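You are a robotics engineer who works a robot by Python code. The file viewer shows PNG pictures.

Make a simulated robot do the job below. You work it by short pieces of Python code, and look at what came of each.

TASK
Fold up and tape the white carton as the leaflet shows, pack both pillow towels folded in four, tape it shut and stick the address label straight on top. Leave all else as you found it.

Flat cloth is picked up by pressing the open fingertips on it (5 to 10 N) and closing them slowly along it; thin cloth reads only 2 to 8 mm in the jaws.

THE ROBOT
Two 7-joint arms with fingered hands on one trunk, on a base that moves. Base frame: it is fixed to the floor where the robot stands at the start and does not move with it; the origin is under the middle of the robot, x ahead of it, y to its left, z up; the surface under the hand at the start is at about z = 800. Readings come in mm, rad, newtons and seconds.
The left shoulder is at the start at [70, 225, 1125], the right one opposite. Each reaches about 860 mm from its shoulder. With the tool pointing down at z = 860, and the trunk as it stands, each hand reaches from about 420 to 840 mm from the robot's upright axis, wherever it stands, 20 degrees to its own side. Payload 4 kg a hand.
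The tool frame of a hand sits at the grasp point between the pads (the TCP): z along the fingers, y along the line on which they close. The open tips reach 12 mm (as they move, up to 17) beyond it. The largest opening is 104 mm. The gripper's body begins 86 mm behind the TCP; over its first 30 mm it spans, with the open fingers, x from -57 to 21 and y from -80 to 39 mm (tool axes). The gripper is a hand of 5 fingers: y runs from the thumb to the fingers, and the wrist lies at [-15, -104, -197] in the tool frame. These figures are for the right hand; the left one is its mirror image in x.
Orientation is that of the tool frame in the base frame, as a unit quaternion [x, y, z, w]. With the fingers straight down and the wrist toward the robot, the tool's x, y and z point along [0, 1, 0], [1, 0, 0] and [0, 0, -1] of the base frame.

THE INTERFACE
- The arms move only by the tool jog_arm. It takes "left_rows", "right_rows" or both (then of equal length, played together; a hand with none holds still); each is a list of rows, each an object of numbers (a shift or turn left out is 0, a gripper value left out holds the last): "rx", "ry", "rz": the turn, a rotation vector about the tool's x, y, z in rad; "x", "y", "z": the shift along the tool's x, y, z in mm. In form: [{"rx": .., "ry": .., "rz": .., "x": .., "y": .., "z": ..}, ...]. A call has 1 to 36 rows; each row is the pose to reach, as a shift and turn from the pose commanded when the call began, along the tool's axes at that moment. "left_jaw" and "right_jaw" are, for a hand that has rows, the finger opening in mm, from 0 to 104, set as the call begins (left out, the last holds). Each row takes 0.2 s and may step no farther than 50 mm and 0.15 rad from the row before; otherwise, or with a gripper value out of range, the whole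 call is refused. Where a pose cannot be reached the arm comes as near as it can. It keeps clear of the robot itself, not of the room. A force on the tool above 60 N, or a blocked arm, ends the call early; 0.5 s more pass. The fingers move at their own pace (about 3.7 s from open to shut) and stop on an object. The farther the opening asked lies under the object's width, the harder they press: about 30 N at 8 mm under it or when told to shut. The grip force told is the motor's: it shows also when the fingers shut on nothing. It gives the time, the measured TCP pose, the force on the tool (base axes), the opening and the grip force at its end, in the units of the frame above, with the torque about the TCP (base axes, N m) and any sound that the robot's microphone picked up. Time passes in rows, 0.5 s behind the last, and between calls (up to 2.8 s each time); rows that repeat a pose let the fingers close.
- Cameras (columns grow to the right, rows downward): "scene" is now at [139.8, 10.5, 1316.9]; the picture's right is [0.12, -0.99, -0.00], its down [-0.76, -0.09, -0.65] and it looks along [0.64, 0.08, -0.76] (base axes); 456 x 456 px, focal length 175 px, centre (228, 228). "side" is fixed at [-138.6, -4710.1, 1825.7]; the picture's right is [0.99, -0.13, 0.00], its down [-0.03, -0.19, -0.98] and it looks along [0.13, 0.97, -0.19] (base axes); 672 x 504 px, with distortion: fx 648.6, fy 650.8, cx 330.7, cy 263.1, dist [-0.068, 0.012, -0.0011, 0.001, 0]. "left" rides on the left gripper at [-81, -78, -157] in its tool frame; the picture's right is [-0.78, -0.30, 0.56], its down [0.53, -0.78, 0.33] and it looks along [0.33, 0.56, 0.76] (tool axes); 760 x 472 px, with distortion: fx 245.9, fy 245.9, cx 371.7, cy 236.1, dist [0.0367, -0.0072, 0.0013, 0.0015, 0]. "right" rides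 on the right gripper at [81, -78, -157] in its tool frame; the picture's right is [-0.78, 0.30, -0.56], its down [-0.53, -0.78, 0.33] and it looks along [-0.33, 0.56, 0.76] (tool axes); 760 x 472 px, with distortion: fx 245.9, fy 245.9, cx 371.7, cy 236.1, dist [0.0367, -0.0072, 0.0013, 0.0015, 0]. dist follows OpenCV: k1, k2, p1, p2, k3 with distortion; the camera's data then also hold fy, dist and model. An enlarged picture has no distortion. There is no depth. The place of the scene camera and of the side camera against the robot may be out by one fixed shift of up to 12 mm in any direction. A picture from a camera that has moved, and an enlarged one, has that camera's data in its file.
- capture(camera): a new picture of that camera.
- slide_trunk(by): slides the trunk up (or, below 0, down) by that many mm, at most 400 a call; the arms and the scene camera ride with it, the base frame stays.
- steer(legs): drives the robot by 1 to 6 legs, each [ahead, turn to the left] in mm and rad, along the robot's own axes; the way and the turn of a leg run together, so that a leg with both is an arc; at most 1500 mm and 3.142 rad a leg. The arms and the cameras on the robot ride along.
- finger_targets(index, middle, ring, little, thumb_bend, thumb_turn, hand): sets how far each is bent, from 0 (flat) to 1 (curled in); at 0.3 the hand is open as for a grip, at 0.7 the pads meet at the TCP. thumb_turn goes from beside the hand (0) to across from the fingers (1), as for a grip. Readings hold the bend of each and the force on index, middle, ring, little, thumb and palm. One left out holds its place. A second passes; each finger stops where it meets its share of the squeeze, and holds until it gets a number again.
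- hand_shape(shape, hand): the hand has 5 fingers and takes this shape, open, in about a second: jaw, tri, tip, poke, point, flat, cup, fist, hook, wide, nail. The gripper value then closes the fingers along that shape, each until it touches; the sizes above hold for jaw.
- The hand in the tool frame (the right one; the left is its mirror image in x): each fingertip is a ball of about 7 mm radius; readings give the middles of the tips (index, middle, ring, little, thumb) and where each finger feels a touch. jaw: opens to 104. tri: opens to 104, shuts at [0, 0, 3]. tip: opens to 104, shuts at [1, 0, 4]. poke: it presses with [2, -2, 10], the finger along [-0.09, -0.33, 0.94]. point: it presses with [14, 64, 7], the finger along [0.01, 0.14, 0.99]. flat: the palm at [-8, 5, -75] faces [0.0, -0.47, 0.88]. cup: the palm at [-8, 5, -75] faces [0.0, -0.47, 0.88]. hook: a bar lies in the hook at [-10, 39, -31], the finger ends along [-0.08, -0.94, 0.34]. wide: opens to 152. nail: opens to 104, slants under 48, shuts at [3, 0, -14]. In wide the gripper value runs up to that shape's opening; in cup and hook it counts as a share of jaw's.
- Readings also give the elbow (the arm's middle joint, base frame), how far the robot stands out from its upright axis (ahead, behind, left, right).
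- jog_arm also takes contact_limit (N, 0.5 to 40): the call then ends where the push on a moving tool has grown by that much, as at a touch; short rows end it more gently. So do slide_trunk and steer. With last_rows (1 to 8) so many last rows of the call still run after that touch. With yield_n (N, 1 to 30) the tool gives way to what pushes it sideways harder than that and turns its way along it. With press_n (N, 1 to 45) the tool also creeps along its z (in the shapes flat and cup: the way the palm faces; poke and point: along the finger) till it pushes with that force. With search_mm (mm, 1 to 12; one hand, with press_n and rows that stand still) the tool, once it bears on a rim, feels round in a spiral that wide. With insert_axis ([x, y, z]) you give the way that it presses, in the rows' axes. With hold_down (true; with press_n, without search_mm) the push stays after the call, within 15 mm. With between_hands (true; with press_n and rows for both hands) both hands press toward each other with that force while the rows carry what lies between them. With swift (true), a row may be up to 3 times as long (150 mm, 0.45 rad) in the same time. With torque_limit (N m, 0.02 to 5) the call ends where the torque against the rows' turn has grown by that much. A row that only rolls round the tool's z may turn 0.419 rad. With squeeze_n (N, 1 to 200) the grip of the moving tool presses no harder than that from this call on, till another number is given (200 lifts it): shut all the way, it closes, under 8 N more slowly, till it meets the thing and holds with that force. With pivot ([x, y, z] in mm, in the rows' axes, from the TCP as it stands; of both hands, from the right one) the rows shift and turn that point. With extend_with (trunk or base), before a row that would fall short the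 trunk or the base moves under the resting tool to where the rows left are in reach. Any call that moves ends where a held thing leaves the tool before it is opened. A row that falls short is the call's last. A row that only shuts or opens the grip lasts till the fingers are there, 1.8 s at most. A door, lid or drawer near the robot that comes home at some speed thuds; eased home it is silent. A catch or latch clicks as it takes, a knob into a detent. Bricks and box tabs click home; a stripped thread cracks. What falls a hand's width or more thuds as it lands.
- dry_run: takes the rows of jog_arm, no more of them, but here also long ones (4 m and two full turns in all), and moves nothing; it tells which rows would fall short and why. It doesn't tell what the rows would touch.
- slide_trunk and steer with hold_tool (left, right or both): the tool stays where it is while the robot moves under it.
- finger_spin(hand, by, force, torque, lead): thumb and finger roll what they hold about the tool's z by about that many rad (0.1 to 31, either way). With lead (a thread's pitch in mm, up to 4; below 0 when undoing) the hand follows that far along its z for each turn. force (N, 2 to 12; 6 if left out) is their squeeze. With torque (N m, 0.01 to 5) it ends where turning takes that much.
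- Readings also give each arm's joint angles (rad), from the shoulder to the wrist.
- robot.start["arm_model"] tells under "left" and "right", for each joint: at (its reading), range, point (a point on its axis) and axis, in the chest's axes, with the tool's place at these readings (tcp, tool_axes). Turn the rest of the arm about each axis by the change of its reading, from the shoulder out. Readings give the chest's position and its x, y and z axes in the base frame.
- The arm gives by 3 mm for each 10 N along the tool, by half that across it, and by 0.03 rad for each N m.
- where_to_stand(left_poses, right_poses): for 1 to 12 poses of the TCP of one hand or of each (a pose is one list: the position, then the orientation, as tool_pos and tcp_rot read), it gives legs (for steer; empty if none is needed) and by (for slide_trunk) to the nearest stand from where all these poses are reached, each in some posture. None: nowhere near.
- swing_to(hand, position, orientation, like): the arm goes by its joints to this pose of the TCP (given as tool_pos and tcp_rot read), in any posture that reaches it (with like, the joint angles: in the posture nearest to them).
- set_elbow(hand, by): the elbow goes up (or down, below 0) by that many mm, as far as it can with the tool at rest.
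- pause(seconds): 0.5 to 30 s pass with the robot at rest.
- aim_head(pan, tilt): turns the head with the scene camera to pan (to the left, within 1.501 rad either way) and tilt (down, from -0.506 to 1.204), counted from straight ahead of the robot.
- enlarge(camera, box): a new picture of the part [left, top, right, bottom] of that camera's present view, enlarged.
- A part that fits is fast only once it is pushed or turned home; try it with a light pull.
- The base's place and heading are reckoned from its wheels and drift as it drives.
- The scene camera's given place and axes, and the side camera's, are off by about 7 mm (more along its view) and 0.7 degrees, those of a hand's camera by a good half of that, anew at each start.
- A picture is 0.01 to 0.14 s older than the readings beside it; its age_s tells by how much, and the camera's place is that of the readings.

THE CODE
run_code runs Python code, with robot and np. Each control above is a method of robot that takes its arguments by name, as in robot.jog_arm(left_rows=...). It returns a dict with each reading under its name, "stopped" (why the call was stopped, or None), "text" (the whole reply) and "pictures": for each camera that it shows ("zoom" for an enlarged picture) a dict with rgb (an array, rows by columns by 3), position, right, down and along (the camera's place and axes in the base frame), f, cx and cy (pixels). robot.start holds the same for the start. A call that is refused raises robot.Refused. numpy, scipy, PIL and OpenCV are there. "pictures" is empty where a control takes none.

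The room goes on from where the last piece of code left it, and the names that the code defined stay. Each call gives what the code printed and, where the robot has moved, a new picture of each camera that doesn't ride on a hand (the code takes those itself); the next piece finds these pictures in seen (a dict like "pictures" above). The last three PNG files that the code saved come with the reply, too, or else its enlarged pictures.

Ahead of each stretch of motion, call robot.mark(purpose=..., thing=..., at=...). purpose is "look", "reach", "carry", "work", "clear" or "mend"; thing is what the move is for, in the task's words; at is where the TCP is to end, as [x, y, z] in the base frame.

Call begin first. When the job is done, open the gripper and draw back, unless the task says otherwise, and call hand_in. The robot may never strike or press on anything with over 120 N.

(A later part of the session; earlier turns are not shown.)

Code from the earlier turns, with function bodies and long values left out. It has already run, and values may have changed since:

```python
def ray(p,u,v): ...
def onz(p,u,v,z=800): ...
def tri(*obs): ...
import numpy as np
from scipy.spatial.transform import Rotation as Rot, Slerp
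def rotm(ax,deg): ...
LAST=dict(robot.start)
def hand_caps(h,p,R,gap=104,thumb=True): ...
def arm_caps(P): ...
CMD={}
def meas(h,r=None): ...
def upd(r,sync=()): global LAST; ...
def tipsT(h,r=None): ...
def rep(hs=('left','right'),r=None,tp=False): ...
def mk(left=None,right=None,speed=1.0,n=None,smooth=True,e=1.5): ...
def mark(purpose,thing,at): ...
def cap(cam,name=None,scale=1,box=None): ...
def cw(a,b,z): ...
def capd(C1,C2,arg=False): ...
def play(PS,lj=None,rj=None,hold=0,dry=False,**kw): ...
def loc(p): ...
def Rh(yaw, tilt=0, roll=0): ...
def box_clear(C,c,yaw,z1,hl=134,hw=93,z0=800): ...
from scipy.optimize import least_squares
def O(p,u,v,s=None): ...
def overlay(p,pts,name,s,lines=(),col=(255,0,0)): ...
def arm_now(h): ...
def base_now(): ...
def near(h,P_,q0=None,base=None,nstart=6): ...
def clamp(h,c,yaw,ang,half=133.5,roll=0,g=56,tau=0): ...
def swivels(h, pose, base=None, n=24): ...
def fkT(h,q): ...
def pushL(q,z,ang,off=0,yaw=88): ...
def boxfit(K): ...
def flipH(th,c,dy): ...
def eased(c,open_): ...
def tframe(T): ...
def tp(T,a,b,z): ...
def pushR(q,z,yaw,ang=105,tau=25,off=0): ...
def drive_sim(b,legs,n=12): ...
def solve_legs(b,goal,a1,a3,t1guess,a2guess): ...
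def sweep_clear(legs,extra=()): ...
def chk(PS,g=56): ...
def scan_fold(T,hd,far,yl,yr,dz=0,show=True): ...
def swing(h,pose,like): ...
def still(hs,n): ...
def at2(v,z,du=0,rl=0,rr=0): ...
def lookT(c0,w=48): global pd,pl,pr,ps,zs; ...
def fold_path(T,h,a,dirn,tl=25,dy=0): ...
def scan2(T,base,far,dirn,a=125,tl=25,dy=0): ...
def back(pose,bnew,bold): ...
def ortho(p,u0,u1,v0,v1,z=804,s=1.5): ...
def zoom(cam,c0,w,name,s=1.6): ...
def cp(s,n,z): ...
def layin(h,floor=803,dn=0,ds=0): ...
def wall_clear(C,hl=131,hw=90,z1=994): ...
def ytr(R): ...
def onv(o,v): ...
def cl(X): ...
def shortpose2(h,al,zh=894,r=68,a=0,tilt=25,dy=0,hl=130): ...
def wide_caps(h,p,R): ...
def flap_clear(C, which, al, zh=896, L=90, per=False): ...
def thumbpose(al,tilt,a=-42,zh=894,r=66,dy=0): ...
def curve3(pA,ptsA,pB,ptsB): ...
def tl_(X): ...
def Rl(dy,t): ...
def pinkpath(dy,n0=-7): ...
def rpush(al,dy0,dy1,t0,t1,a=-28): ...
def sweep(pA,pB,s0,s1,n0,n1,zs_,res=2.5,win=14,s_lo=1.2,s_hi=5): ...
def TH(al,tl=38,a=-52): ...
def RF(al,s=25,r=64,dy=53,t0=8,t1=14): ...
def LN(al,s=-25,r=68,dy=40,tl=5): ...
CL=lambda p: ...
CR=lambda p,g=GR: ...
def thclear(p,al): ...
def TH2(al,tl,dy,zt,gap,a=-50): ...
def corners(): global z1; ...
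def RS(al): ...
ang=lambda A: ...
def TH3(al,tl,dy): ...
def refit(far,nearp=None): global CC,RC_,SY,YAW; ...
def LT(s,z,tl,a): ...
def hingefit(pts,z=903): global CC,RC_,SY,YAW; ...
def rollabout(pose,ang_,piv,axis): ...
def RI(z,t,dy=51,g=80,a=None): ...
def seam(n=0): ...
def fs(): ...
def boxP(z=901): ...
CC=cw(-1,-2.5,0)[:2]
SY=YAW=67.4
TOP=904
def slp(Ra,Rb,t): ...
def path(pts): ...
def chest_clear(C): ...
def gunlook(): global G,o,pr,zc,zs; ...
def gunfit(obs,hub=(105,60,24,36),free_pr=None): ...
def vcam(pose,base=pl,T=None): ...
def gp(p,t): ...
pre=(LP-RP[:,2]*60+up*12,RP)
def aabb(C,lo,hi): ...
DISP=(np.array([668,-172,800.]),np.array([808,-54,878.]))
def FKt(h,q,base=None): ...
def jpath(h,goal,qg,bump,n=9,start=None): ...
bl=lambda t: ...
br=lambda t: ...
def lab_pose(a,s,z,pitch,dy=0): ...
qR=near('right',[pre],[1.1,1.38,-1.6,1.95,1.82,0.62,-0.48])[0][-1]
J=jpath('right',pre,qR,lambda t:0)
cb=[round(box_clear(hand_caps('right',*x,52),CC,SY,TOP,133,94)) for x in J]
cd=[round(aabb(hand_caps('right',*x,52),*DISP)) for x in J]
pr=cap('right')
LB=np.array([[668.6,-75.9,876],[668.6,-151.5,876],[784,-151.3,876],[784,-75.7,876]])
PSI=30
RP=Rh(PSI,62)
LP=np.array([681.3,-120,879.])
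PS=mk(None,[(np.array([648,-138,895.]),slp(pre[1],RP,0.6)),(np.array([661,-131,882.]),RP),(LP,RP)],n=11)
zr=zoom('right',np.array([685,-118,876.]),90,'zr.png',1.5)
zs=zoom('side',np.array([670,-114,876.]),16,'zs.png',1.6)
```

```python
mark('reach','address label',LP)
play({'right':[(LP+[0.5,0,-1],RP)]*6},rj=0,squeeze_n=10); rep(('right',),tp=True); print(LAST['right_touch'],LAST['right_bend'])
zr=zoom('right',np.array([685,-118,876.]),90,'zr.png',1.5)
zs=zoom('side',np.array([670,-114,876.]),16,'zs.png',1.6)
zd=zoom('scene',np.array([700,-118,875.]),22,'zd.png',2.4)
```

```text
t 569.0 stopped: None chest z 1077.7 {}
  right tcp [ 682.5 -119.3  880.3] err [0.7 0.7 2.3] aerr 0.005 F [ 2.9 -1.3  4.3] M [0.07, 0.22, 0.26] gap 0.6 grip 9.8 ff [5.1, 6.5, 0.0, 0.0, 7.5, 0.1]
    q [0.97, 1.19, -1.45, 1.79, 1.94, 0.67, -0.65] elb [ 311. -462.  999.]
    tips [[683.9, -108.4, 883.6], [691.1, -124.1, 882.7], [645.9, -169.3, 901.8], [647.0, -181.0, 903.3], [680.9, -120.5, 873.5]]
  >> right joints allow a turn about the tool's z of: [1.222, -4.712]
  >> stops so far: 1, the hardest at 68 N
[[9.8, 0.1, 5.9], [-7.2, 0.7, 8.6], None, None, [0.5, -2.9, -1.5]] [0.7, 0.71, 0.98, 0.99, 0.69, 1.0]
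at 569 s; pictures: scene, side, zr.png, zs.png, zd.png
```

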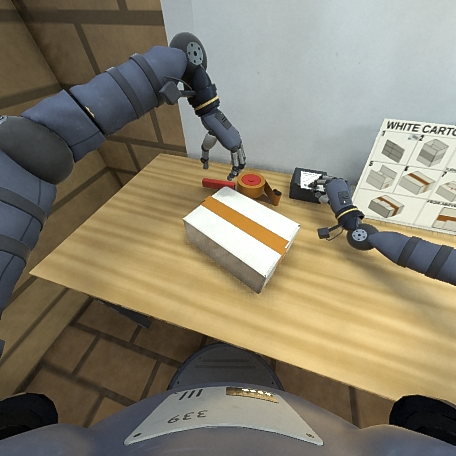

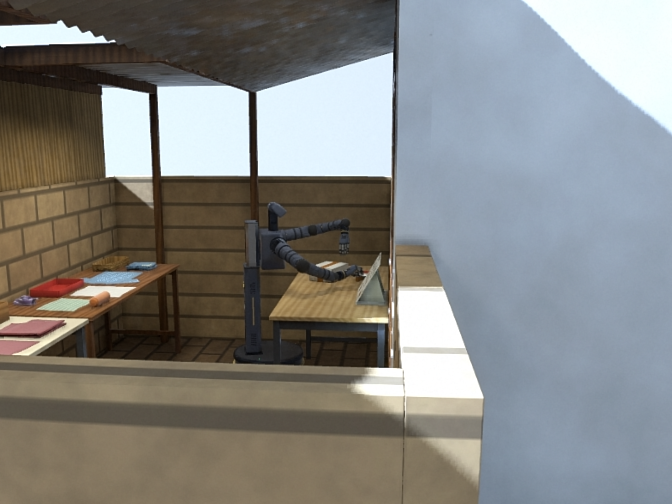

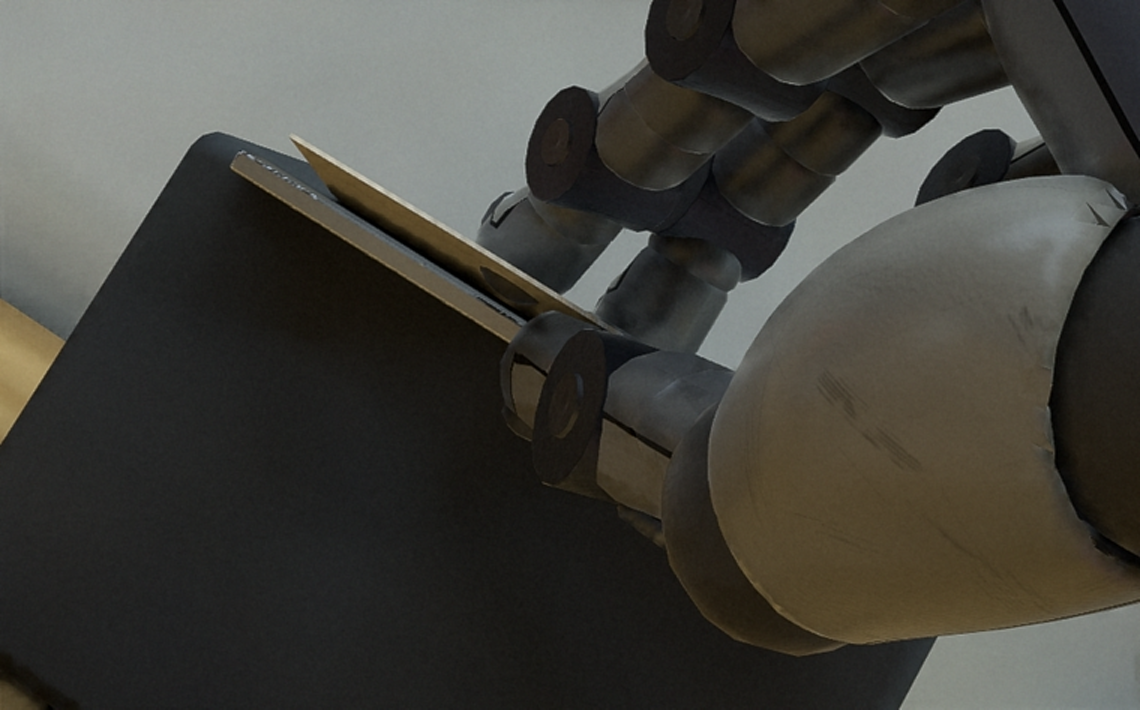

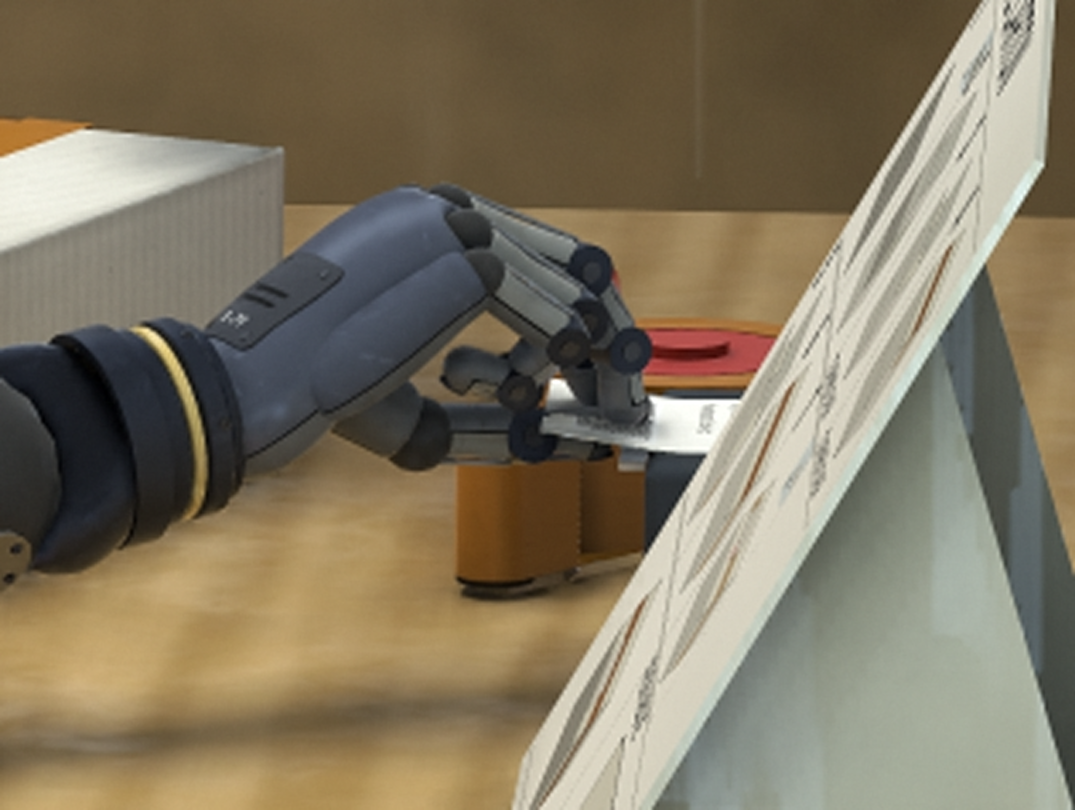

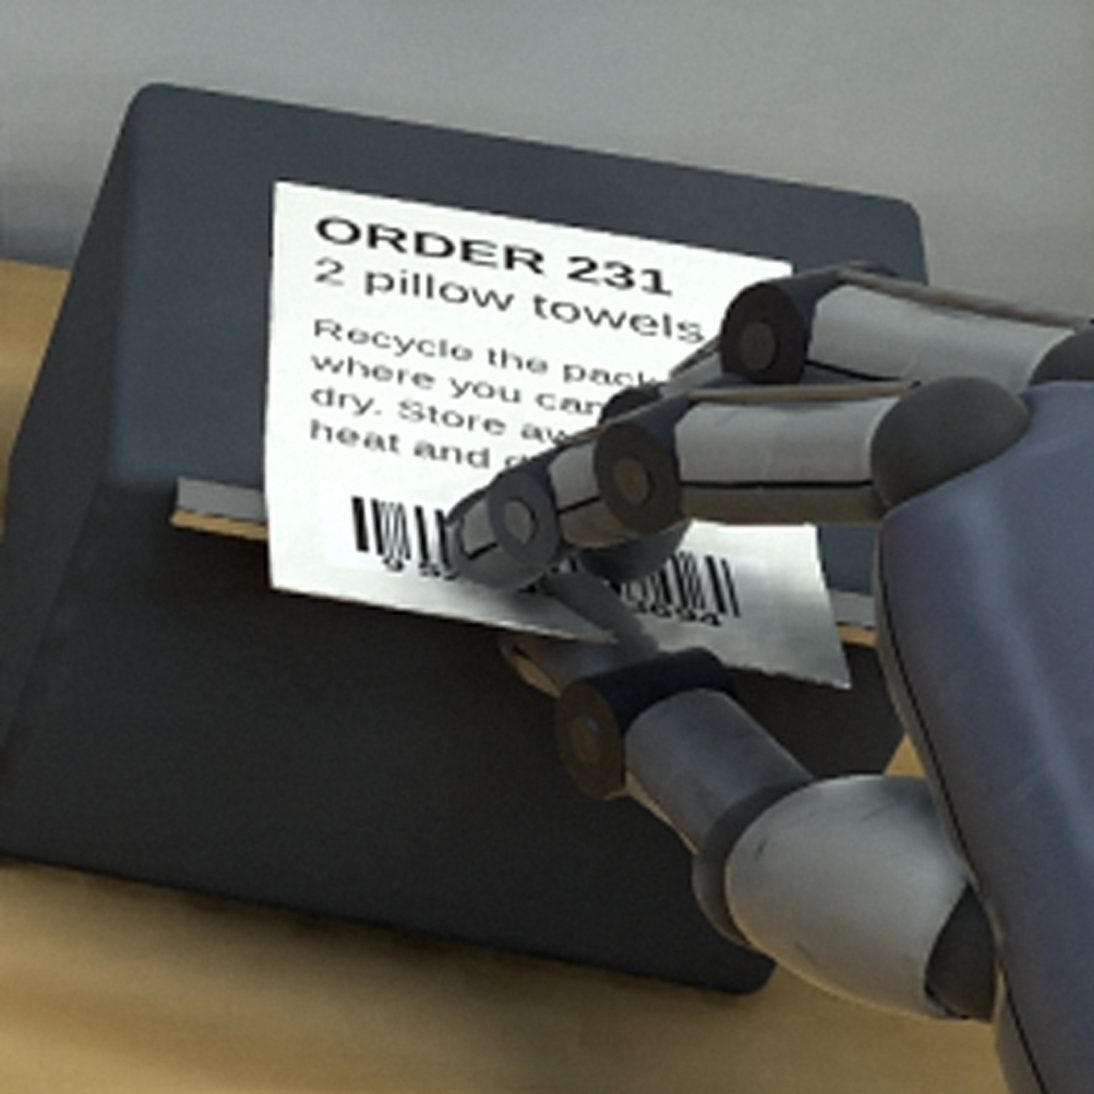

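```python
p,R=CMD['right']
W=[(p+d,R) for d in ([-0.5,0,4],[-2,0,10],[-5,0,17],[-9,0,24],[-14,0,31],[-19,0,37],[-22,0,40])]
mark('work','address label',W[-1][0])
play({'right':W}); rep(('right',),tp=True); print(LAST['right_touch'],LAST['right_bend'])
zr=zoom('right',np.array([690,-118,895.]),110,'zr.png',1.5)
zs=zoom('side',np.array([680,-114,890.]),18,'zs.png',1.6)
zd=zoom('scene',np.array([700,-118,890.]),26,'zd.png',2.4)
```

```text
t 570.9 stopped: None chest z 1077.7 {}
  right tcp [ 659.6 -119.6  918.1] err [-0.2  0.4  0.1] aerr 0.006 F [ 0.6 -1.9 -0.5] M [0.47, 0.03, 0.06] gap 0.0 grip 10.0 ff [3.8, 3.9, 0.0, 0.0, 8.1, 0.0]
    q [1.0, 1.27, -1.42, 1.94, 2.09, 0.65, -0.79] elb [ 296. -479. 1018.]
    tips [[660.3, -109.0, 919.9], [668.4, -125.1, 919.3], [620.3, -169.7, 945.5], [621.5, -183.5, 945.9], [657.9, -120.8, 911.4]]
  >> right joints allow a turn about the tool's z of: [1.047, -4.712]
  >> stops so far: 1, the hardest at 68 N
[[8.8, 0.0, 2.9], [-9.7, -0.9, 3.5], None, None, [0.2, -1.6, 1.9]] [0.7, 0.71, 1.0, 1.0, 0.69, 1.0]
at 571 s; pictures: scene, side, zr.png, zs.png, zd.png
```

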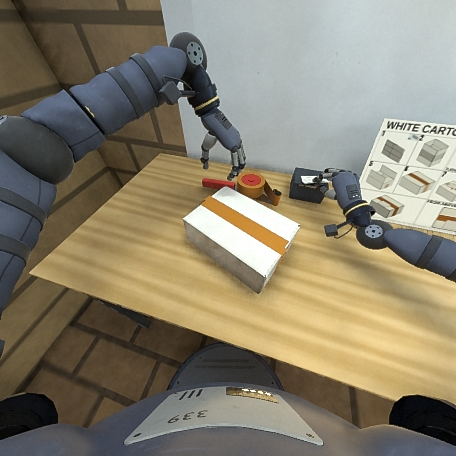

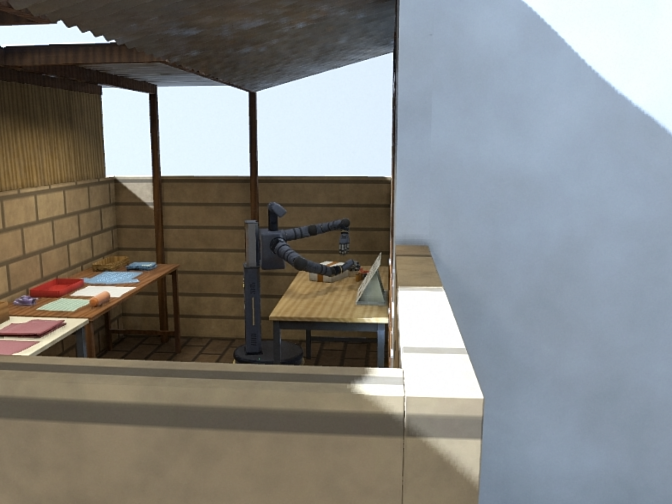

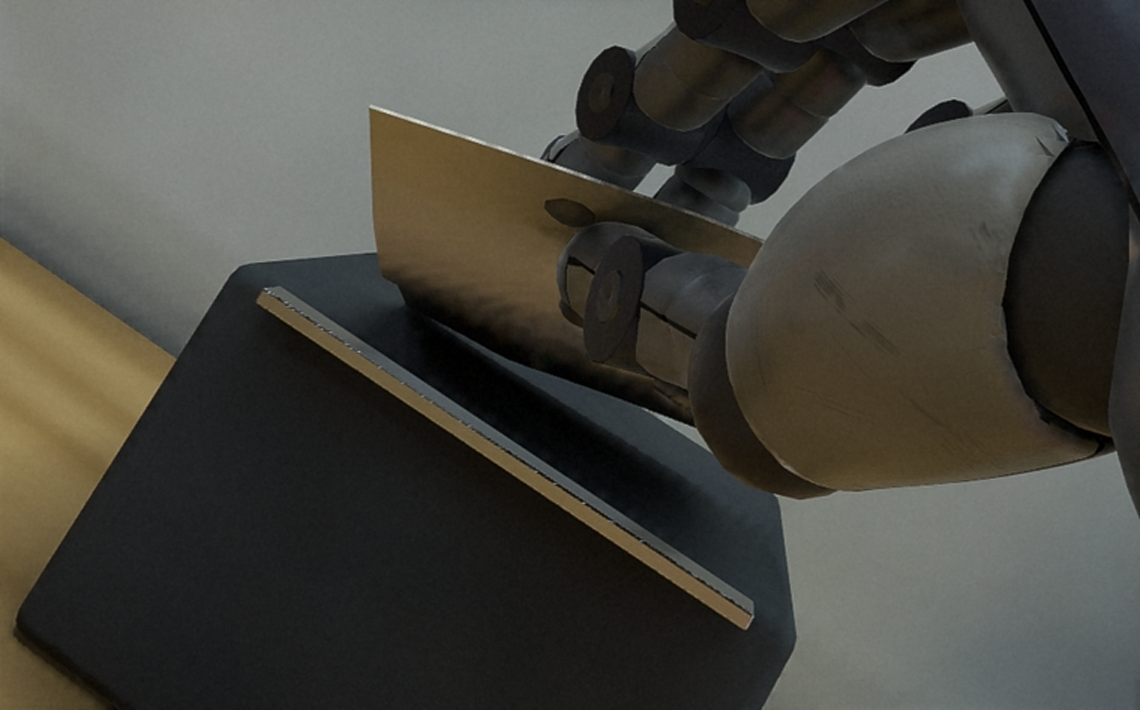

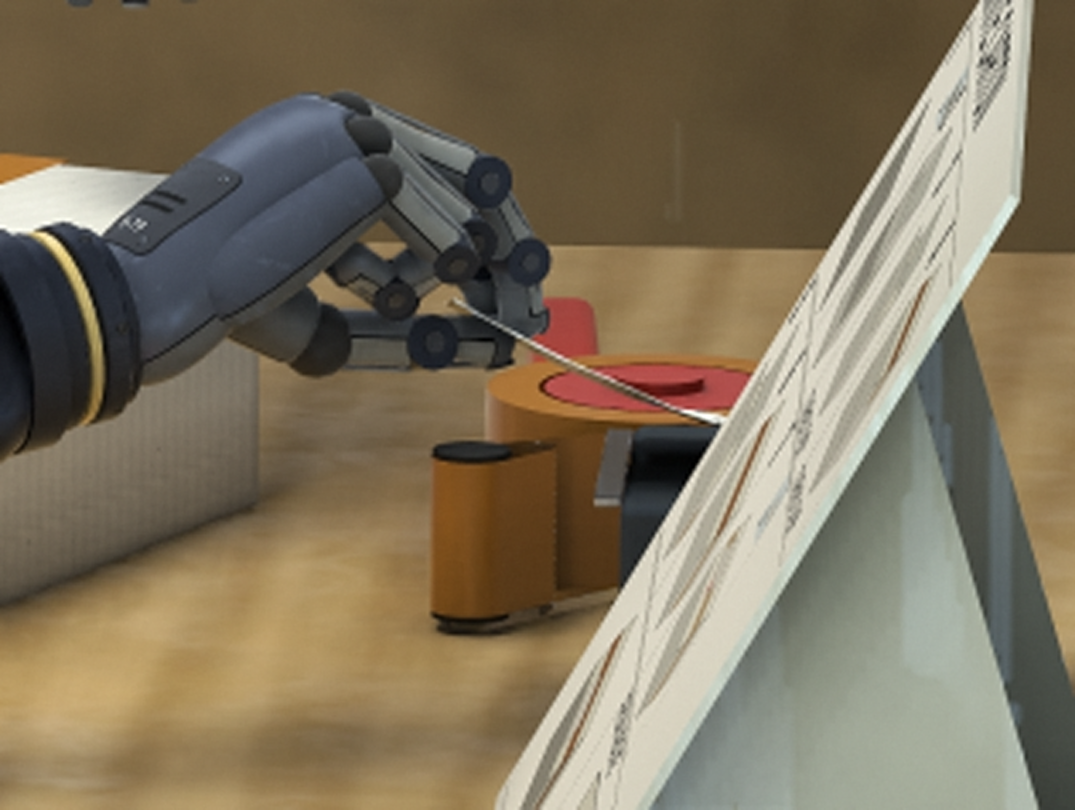

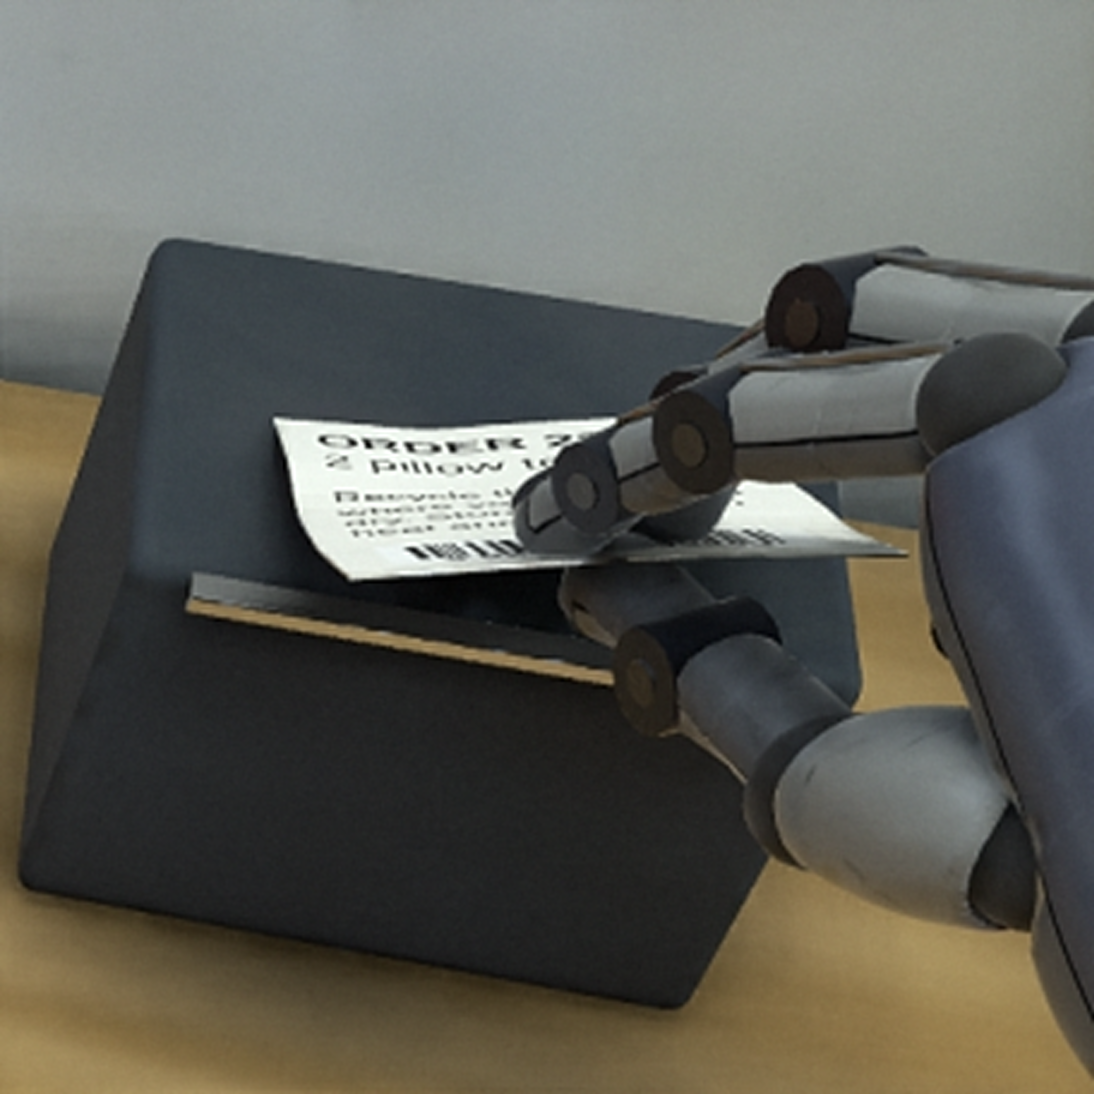

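```python
sp,cpp=np.sin(np.radians(PSI)),np.cos(np.radians(PSI))
LT=np.stack([[-sp,0,cpp],[cpp,0,sp],[0,1,0]],1)  # label axes (long, left, normal) in tool
def labR(az,th,roll=0): return rotm('z',az)@rotm('y',th)@rotm('x',roll)@LT.T
print(np.round(ytr(labR(SY,28))),np.linalg.det(LT))
p,R=CMD['right']; R1=labR(SY,27)
W=[(p+[-10,0,30],R),(np.array([600,-105,985.]),slp(R,R1,0.25)),(np.array([510,-35,990.]),slp(R,R1,0.78)),(cw(52,-46,982),R1)]
PS=mk(None,W,speed=0.6)
Q,E,PP,m=near('right',PS['right'],LAST['right_joint angles']); print(len(Q),E.max().round(1),round(m,2),Q[-1].round(2).tolist())
def labC(p,R,n=5): 
    M=R@LT; return np.array([p+R@[0,0,3]+M@[x,y,0] for x in np.linspace(-12,103,n) for y in (-32,44)])
lcap=hand_caps('left',*meas('left'),58)+arm_now('left')
print([round(labC(*x)[:,2].min()) for x in PS['right']])
print([round(capd([(a,b,1) for a,b in labC(*x).reshape(-1,2,3)]+hand_caps('right',*x,0),lcap)) for x in PS['right']])
print([round(box_clear(hand_caps('right',*x,0)+arm_caps(P),CC,SY,TOP,133,94)) for x,P in zip(PS['right'],PP)])
for z in (945,938,932): print(z,round(box_clear(hand_caps('right',cw(52,-46,z),R1,0),CC,SY,TOP,133,94)))
r=play(PS,dry=True)
```

```text
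[67. 62. 30.] 1.0
17 0.0 0.44 [1.07, 1.18, -1.33, 1.94, 0.32, 0.67, 1.25]
[873, 896, 910, 922, 929, 931, 932, 933, 934, 935, 936, 937, 938, 938, 937, 935, 934]
[212, 200, 189, 178, 169, 162, 153, 141, 127, 111, 95, 80, 67, 57, 52, 48, 46]
[38, 54, 78, 97, 113, 118, 111, 105, 97, 89, 81, 74, 68, 63, 60, 55, 50]
945 18
938 11
932 5
dry 17 rows: every row is in reach
at 571 s; pictures: scene, side
```

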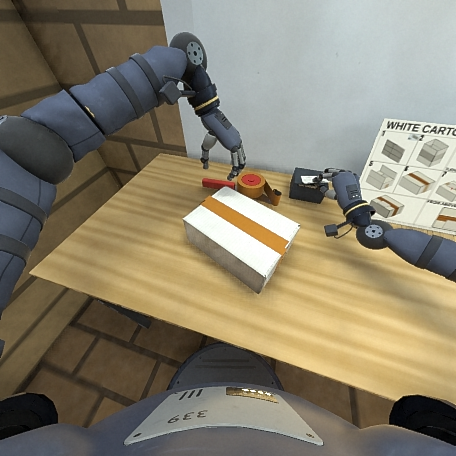

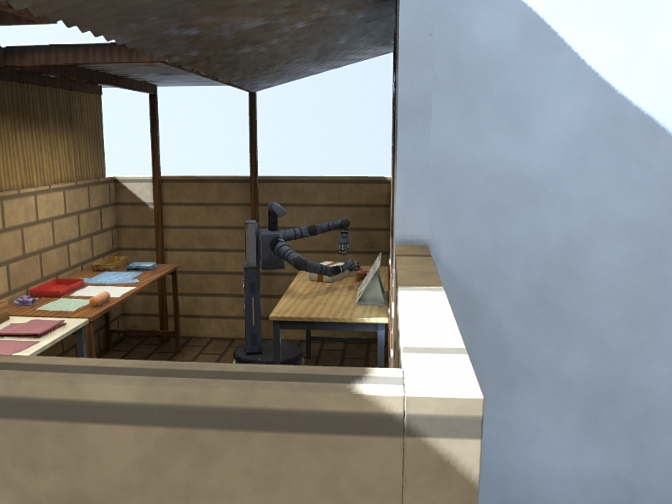

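```python
mark('carry','address label',cw(52,-46,938))
PS1=mk(None,W[:2],speed=0.6); play(PS1); rep(('right',)); print(LAST['right_touch'])
p,R=meas('right'); P=labC(p,R); L=[(i,i+2) for i in range(8)]+[(0,1),(8,9)]
zr=zoom('right',P.mean(0),130,None,1.5); overlay(zr,P,'zr.png',1.5,L)
zs=zoom('side',P.mean(0),18,None,1.6); overlay(zs,P,'zs.png',1.6,L)
zd=zoom('scene',P.mean(0),30,None,2.4); overlay(zd,P,'zd.png',2.4,L)
```

```text
t 572.7 stopped: None chest z 1077.7 {}
  right tcp [ 599.6 -104.8  985.5] err [-0.4  0.2  0.5] aerr 0.005 F [ 2.9 -1.4  0.5] M [0.18, 0.14, 0.09] gap 0.0 grip 10.1 ff [3.8, 3.9, 0.1, 0.0, 8.1, 0.0]
    q [1.04, 1.45, -1.31, 2.08, 1.76, 0.37, -0.31] elb [ 257. -506. 1052.]
  >> right joints allow a turn about the tool's z of: [0.698, 0.0]
  >> stops so far: 1, the hardest at 68 N
[[9.0, -0.4, 3.5], [-9.5, -1.5, 3.0], None, None, [0.3, -1.0, 2.1]]
at 573 s; pictures: scene, side, zr.png, zs.png, zd.png
```

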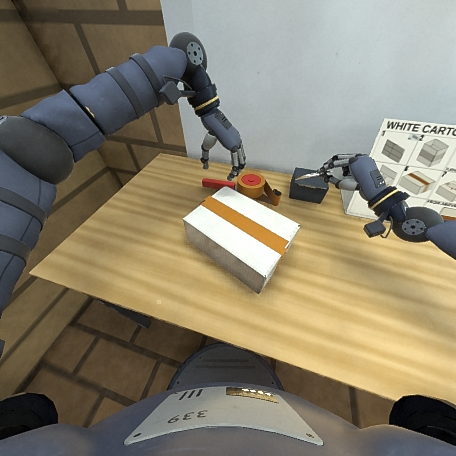

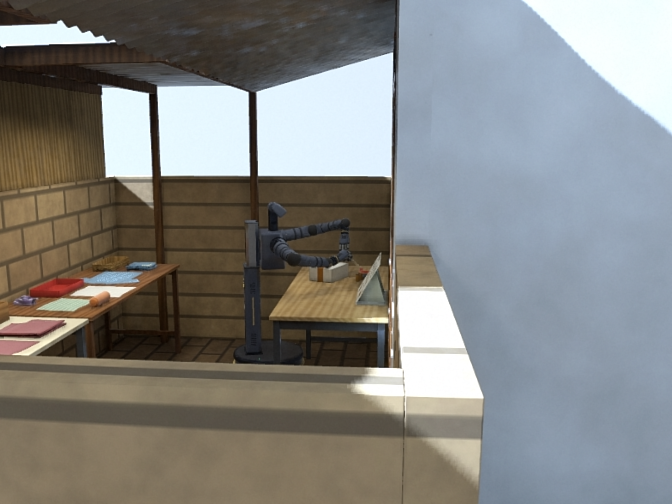

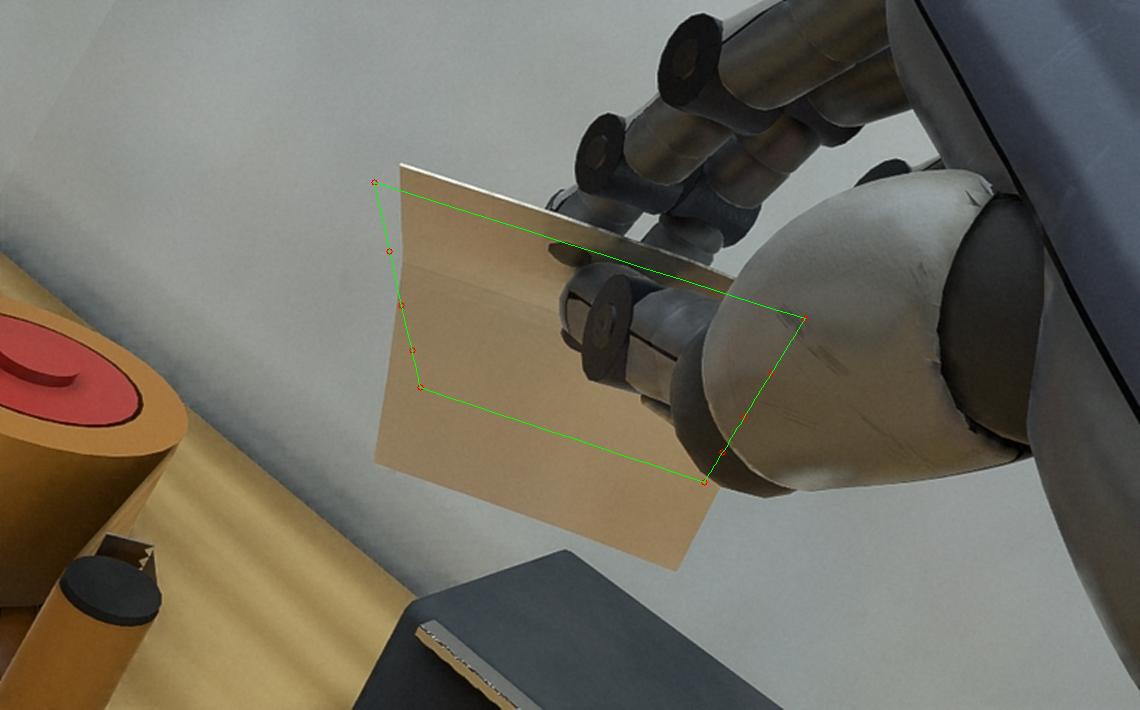

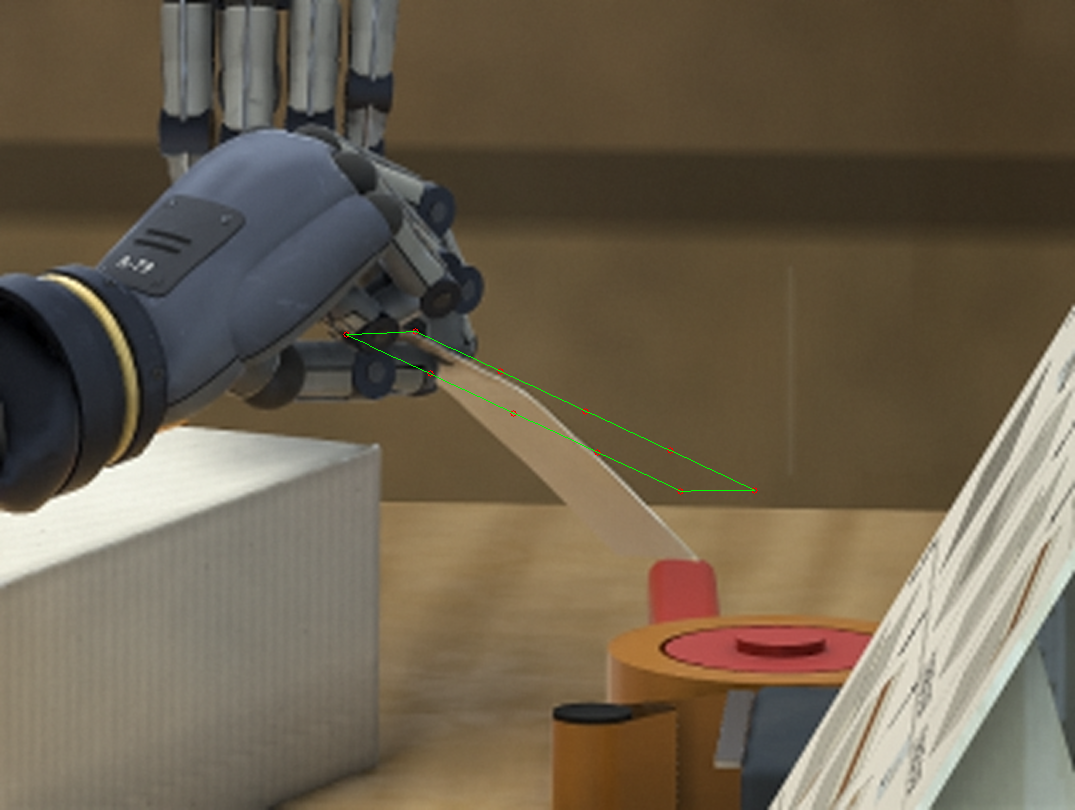

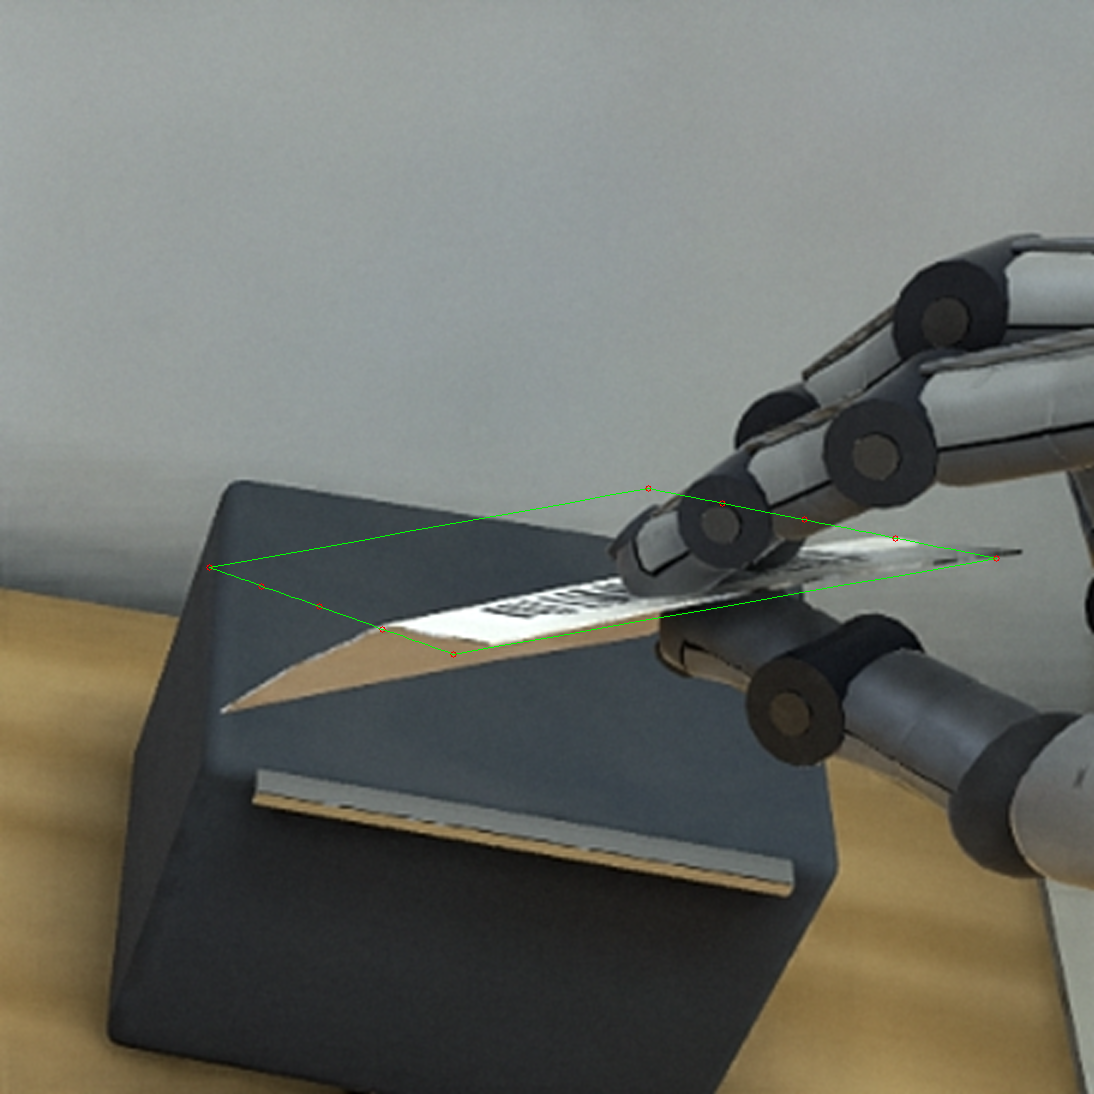

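```python
pts={'NL':[(zr,401,164),(zd,493,644)],'H1L':[(zr,403,262),(zd,386,625)],'FL':[(zr,375,461),(zd,222,711),(zs,622,557)],'FR':[(zr,676,572),(zs,698,560)],'NR':[(zd,1022,551),(zs,413,331)]}
LX={}
for k,v in pts.items():
    X,e=tri(*[O(*o_) for o_ in v]); LX[k]=X; print(k,X.round(1),e,'label frame',((R@LT).T@(X-p)).round(1))
print(np.linalg.norm(LX['FL']-LX['FR']),np.linalg.norm(LX['NL']-LX['NR']),np.linalg.norm(LX['NL']-LX['H1L']),np.linalg.norm(LX['FL']-LX['H1L']))
# model fit from the hand camera + others
def labM(x):
    Rl=Rot.from_rotvec(np.radians(x[:3])).as_matrix(); o=np.array(x[3:6]); out=[]; c=np.zeros(3); an=0
    for k in range(4):
        out+=[o+Rl@(c+[0,37.8,0]),o+Rl@(c-[0,37.8,0])]
        if k<3:
            an+=(0,x[6],x[7])[k]; c=c+38.4*np.array([np.cos(np.radians(an)),0,-np.sin(np.radians(an))])
    return np.array(out)
IDX={'NL':0,'NR':1,'H1L':2,'H1R':3,'FL':6,'FR':7}
pts['H1R']=[(zs,523,388)]
def labfit(pts,x0,p,R):
    def res(x):
        X=p+labM(x)@(R@LT).T; out=[]
        for k,v in pts.items():
            for o_ in v:
                q,u,vv=O(*o_); a,d=ray(q,u,vv); D=X[IDX[k]]-a; out+=list((D-d*(D@d))*(1 if q['cam']=='right' else .5))
        return np.r_[out,(x[7]-3)*.2]
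    s=least_squares(res,x0); print(s.x.round(1),np.abs(s.fun).max().round(1)); return s.x
xl=labfit(pts,np.array([0,0,0,-10,4,0,17,3.]),p,R); print(labM(xl).round(1))
```

```text
NL [574.  -69.1 985.8] [0.6, 0.6] label frame [-14.7  41.4   1.8]
H1L [605.9 -59.7 966.9] [0.3, 0.3] label frame [23.4 43.3 -0.1]
FL [659.9 -47.8 912.8] [2.0, 0.4, 1.8] label frame [ 97.   46.9 -23.9]
FR [ 685.5 -117.6  925.7] [1.4, 1.4] label frame [ 98.5 -28.4 -24.6]
NR [ 601.2 -138.   996.5] [0.6, 0.6] label frame [-10.6 -33.4  -0. ]
75.40317691352999 74.90170320838071 38.21952162072678 77.40938205886945
[  0.9   2.7   2.7 -13.3   3.5   1.1  12.9   3.2] 1.5
[[-15.1  41.3   1.7]
 [-11.5 -34.2   0.5]
 [ 23.2  43.1  -0. ]
 [ 26.8 -32.4  -1.3]
 [ 60.1  45.1 -10.3]
 [ 63.7 -30.4 -11.6]
 [ 96.5  47.  -22.6]
 [100.  -28.5 -23.9]]
at 573 s; pictures: none, as the robot has not moved
```

```python
zc=zoom('scene',cw(0,0,900),70,'zc.png',2.4)
print([loc(onz(*O(zc,*u),903)).round(1) for u in ((91,514),(740,966),(1008,565),(424,258))])
pr=cap('right'); pl=cap('left','l.png',1.5)
```

```text
[array([-89.5, 130.7, 903. ]), array([ -89.4, -129.5,  903. ]), array([  91.8, -124.5,  903. ]), array([ 95.3, 134.8, 903. ])]
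at 573 s; pictures: zc.png, l.png
```

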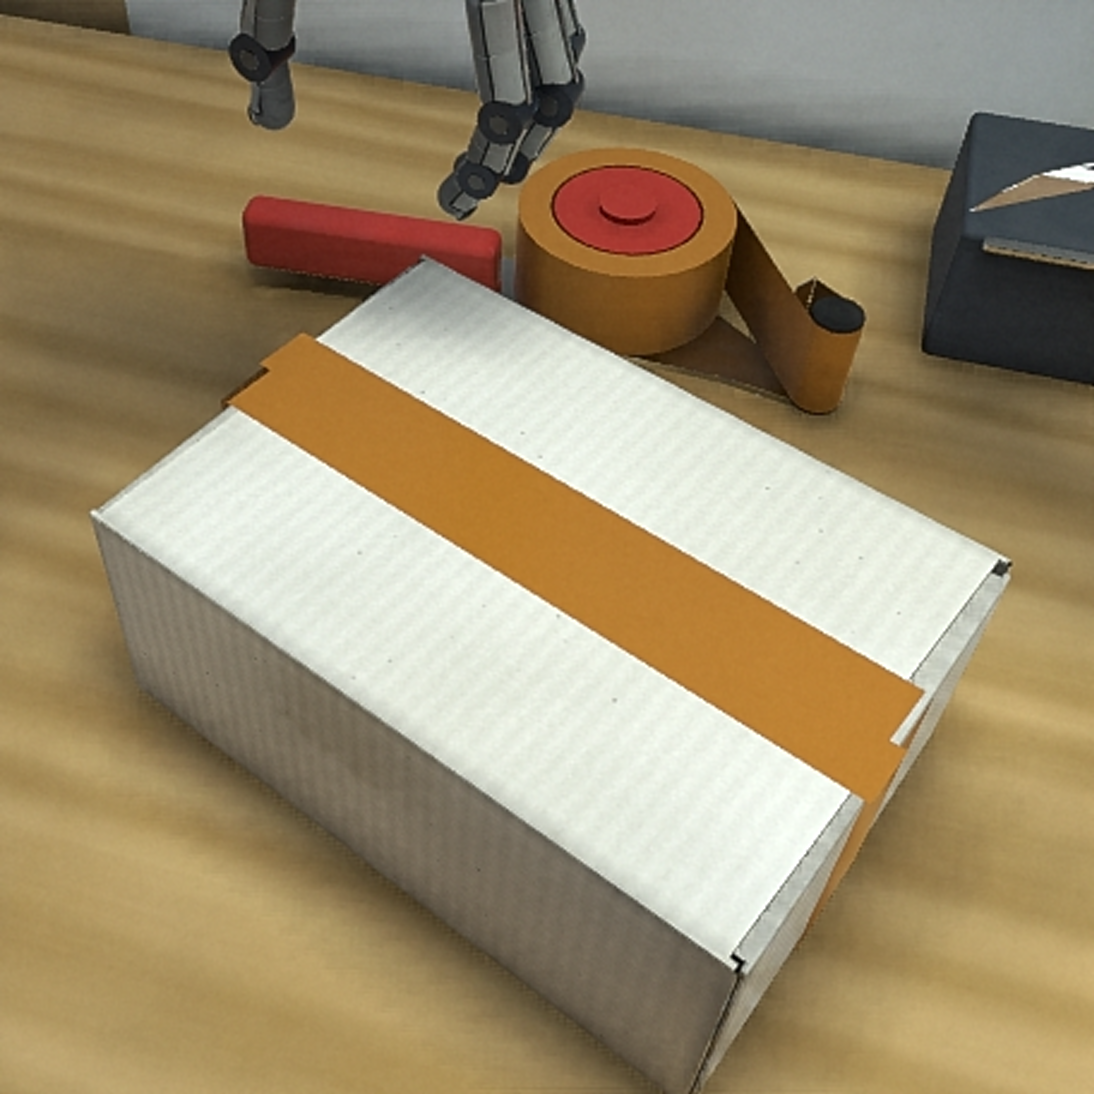

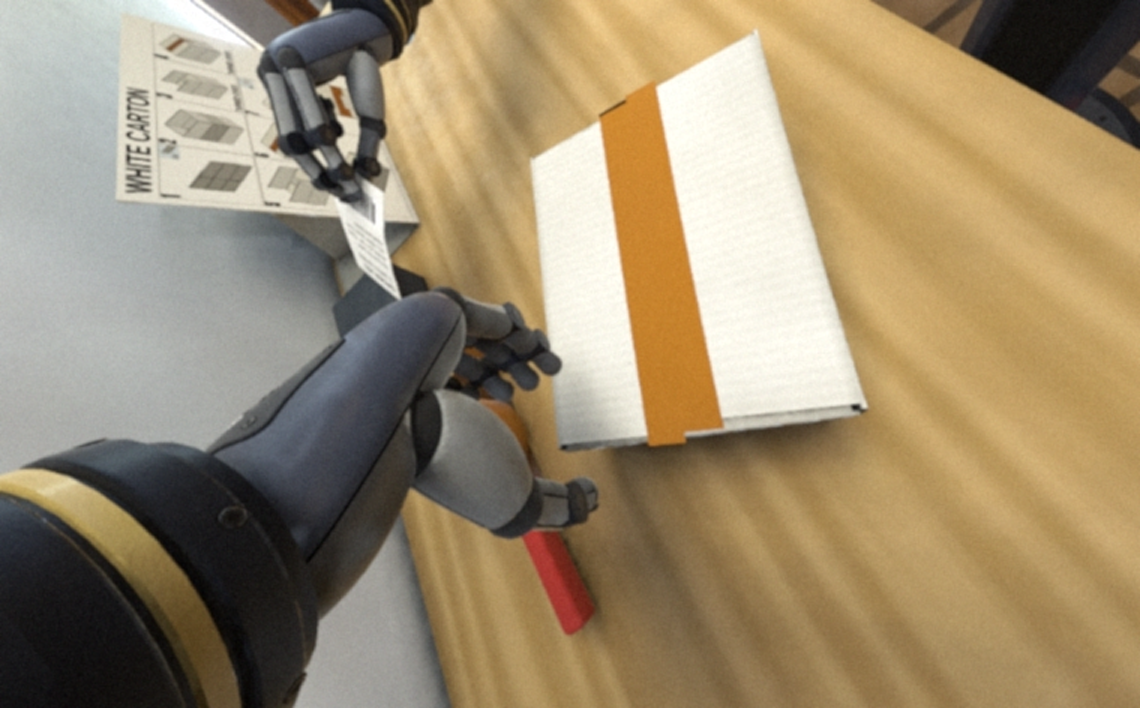

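```python
print([loc(onz(*O(pl,*u),903)).round(1) for u in ((866,408),(757,33),(531,158),(560,449))])
print('tape',[loc(onz(*O(pl,*u),904.5)).round(1) for u in ((648,440),(601,122),(722,424),(656,86))],[loc(onz(*O(zc,*u),904.5)).round(1) for u in ((318,343),(910,682),(238,410),(848,792))])
CC=cw(1.5,2,0)[:2]; SY=YAW=SY-0.3; RC_=rotm('z',SY-90); a_=RC_@[1,0,0]; s_=RC_@[0,1,0]
Rl=Rot.from_rotvec(np.radians(xl[:3])).as_matrix(); LT2=LT@Rl
def labR2(az,th,roll=0): return rotm('z',az)@rotm('y',th)@rotm('x',roll)@LT2.T
def labX(p,R): return p+labM(xl)@(R@LT).T
R1=labR2(SY,29); e_=labX(np.zeros(3),R1)[6:].mean(0); print('free edge rel. TCP',(RC_.T@e_).round(1))
T1=(cw(45,57,TOP+17)-e_,R1); print(loc(T1[0]))
p,R=CMD['right']
W=[(np.array([540,-55,1000.]),slp(R,R1,0.55)),(T1[0]+[8,-12,8],slp(R,R1,0.95)),T1]
PS=mk(None,W,speed=0.6)
Q,E,PP,m=near('right',PS['right'],LAST['right_joint angles']); print(len(Q),E.max().round(1),round(m,2),Q.round(1).tolist())
low=[round(labX(*x)[:,2].min()) for x in PS['right']]; print(low)
cl2=[round(capd([(a,b,1) for a,b in labX(*x).reshape(-1,2,3)]+hand_caps('right',*x,0),lcap)) for x in PS['right']]; print(cl2)
r=play(PS,dry=True)
if 'every row' in r['text'] and min(low[2:])>915 and min(cl2)>20:
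    mark('carry','address label',T1[0]); play(PS); rep(('right',))
    p,R=meas('right'); P=labX(p,R); L=[(i,i+2) for i in range(6)]+[(0,1),(6,7)]
    TG=np.array([cw(45+da,ds,TOP+.5) for da,ds in ((-38,-57.5),(38,-57.5),(38,57.5),(-38,57.5))]); PA=np.vstack([P,TG]); LA=L+[(8,9),(9,10),(10,11),(11,8)]
    zl=zoom('left',cw(45,0,930),130,None,1.5); overlay(zl,PA,'zl.png',1.5,LA)
    zr=zoom('right',P.mean(0),150,None,1.5); overlay(zr,PA,'zr.png',1.5,LA)
    zd=zoom('scene',cw(45,0,930),42,None,2.4); overlay(zd,PA,'zd.png',2.4,LA)
```

```text
[array([-89.7, 126.6, 903. ]), array([ -91.2, -130.3,  903. ]), array([  93.1, -127.8,  903. ]), array([ 93.3, 132.3, 903. ])]
tape [array([ 25.8, 132.3, 904.5]), array([  23.7, -125. ,  904.5]), array([-20.6, 127.2, 904.5]), array([ -22.6, -130.6,  904.5])] [array([ 26.1, 130.6, 904.5]), array([  24.9, -121.5,  904.5]), array([-20.7, 127.6, 904.5]), array([ -23.2, -125.9,  904.5])]
free edge rel. TCP [ -4.2  78.  -64.7]
[ 49.2 -21.  985.7]
12 0.0 0.44 [[1.0, 1.4, -1.3, 2.1, 1.7, 0.4, -0.2], [1.0, 1.5, -1.3, 2.1, 1.4, 0.3, 0.1], [1.0, 1.5, -1.3, 2.0, 1.1, 0.4, 0.4], [1.1, 1.4, -1.3, 2.0, 0.9, 0.4, 0.6], [1.1, 1.4, -1.3, 2.0, 0.8, 0.4, 0.7], [1.1, 1.4, -1.3, 2.0, 0.7, 0.4, 0.9], [1.1, 1.4, -1.3, 2.0, 0.6, 0.5, 1.0], [1.1, 1.3, -1.3, 2.0, 0.5, 0.5, 1.0], [1.1, 1.3, -1.3, 2.0, 0.5, 0.5, 1.1], [1.1, 1.2, -1.4, 2.0, 0.4, 0.5, 1.1], [1.1, 1.1, -1.4, 1.9, 0.4, 0.6, 1.2], [1.1, 1.1, -1.4, 1.9, 0.4, 0.6, 1.2]]
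[915, 920, 924, 927, 929, 931, 931, 932, 931, 930, 926, 921]
[167, 159, 149, 137, 123, 109, 93, 76, 62, 52, 48, 48]
dry 12 rows: every row is in reach
t 576.1 stopped: None chest z 1076.8 {}
  right tcp [472.5  40.8 985.9] err [-0.1 -0.2  0.2] aerr 0.005 F [ 3.6 -0.5  2. ] M [-0.25, -0.01, 0.34] gap 0.0 grip 9.8 ff [3.7, 3.8, 0.1, 0.0, 8.1, 0.0]
    q [1.28, 1.13, -1.56, 1.94, 0.52, 0.61, 1.04] elb [ 341. -445. 1031.]
  >> right joints allow a turn about the tool's z of: [0.524, -6.283]
  >> stops so far: 1, the hardest at 68 N
at 576 s; pictures: scene, side, zl.png, zr.png, zd.png
```

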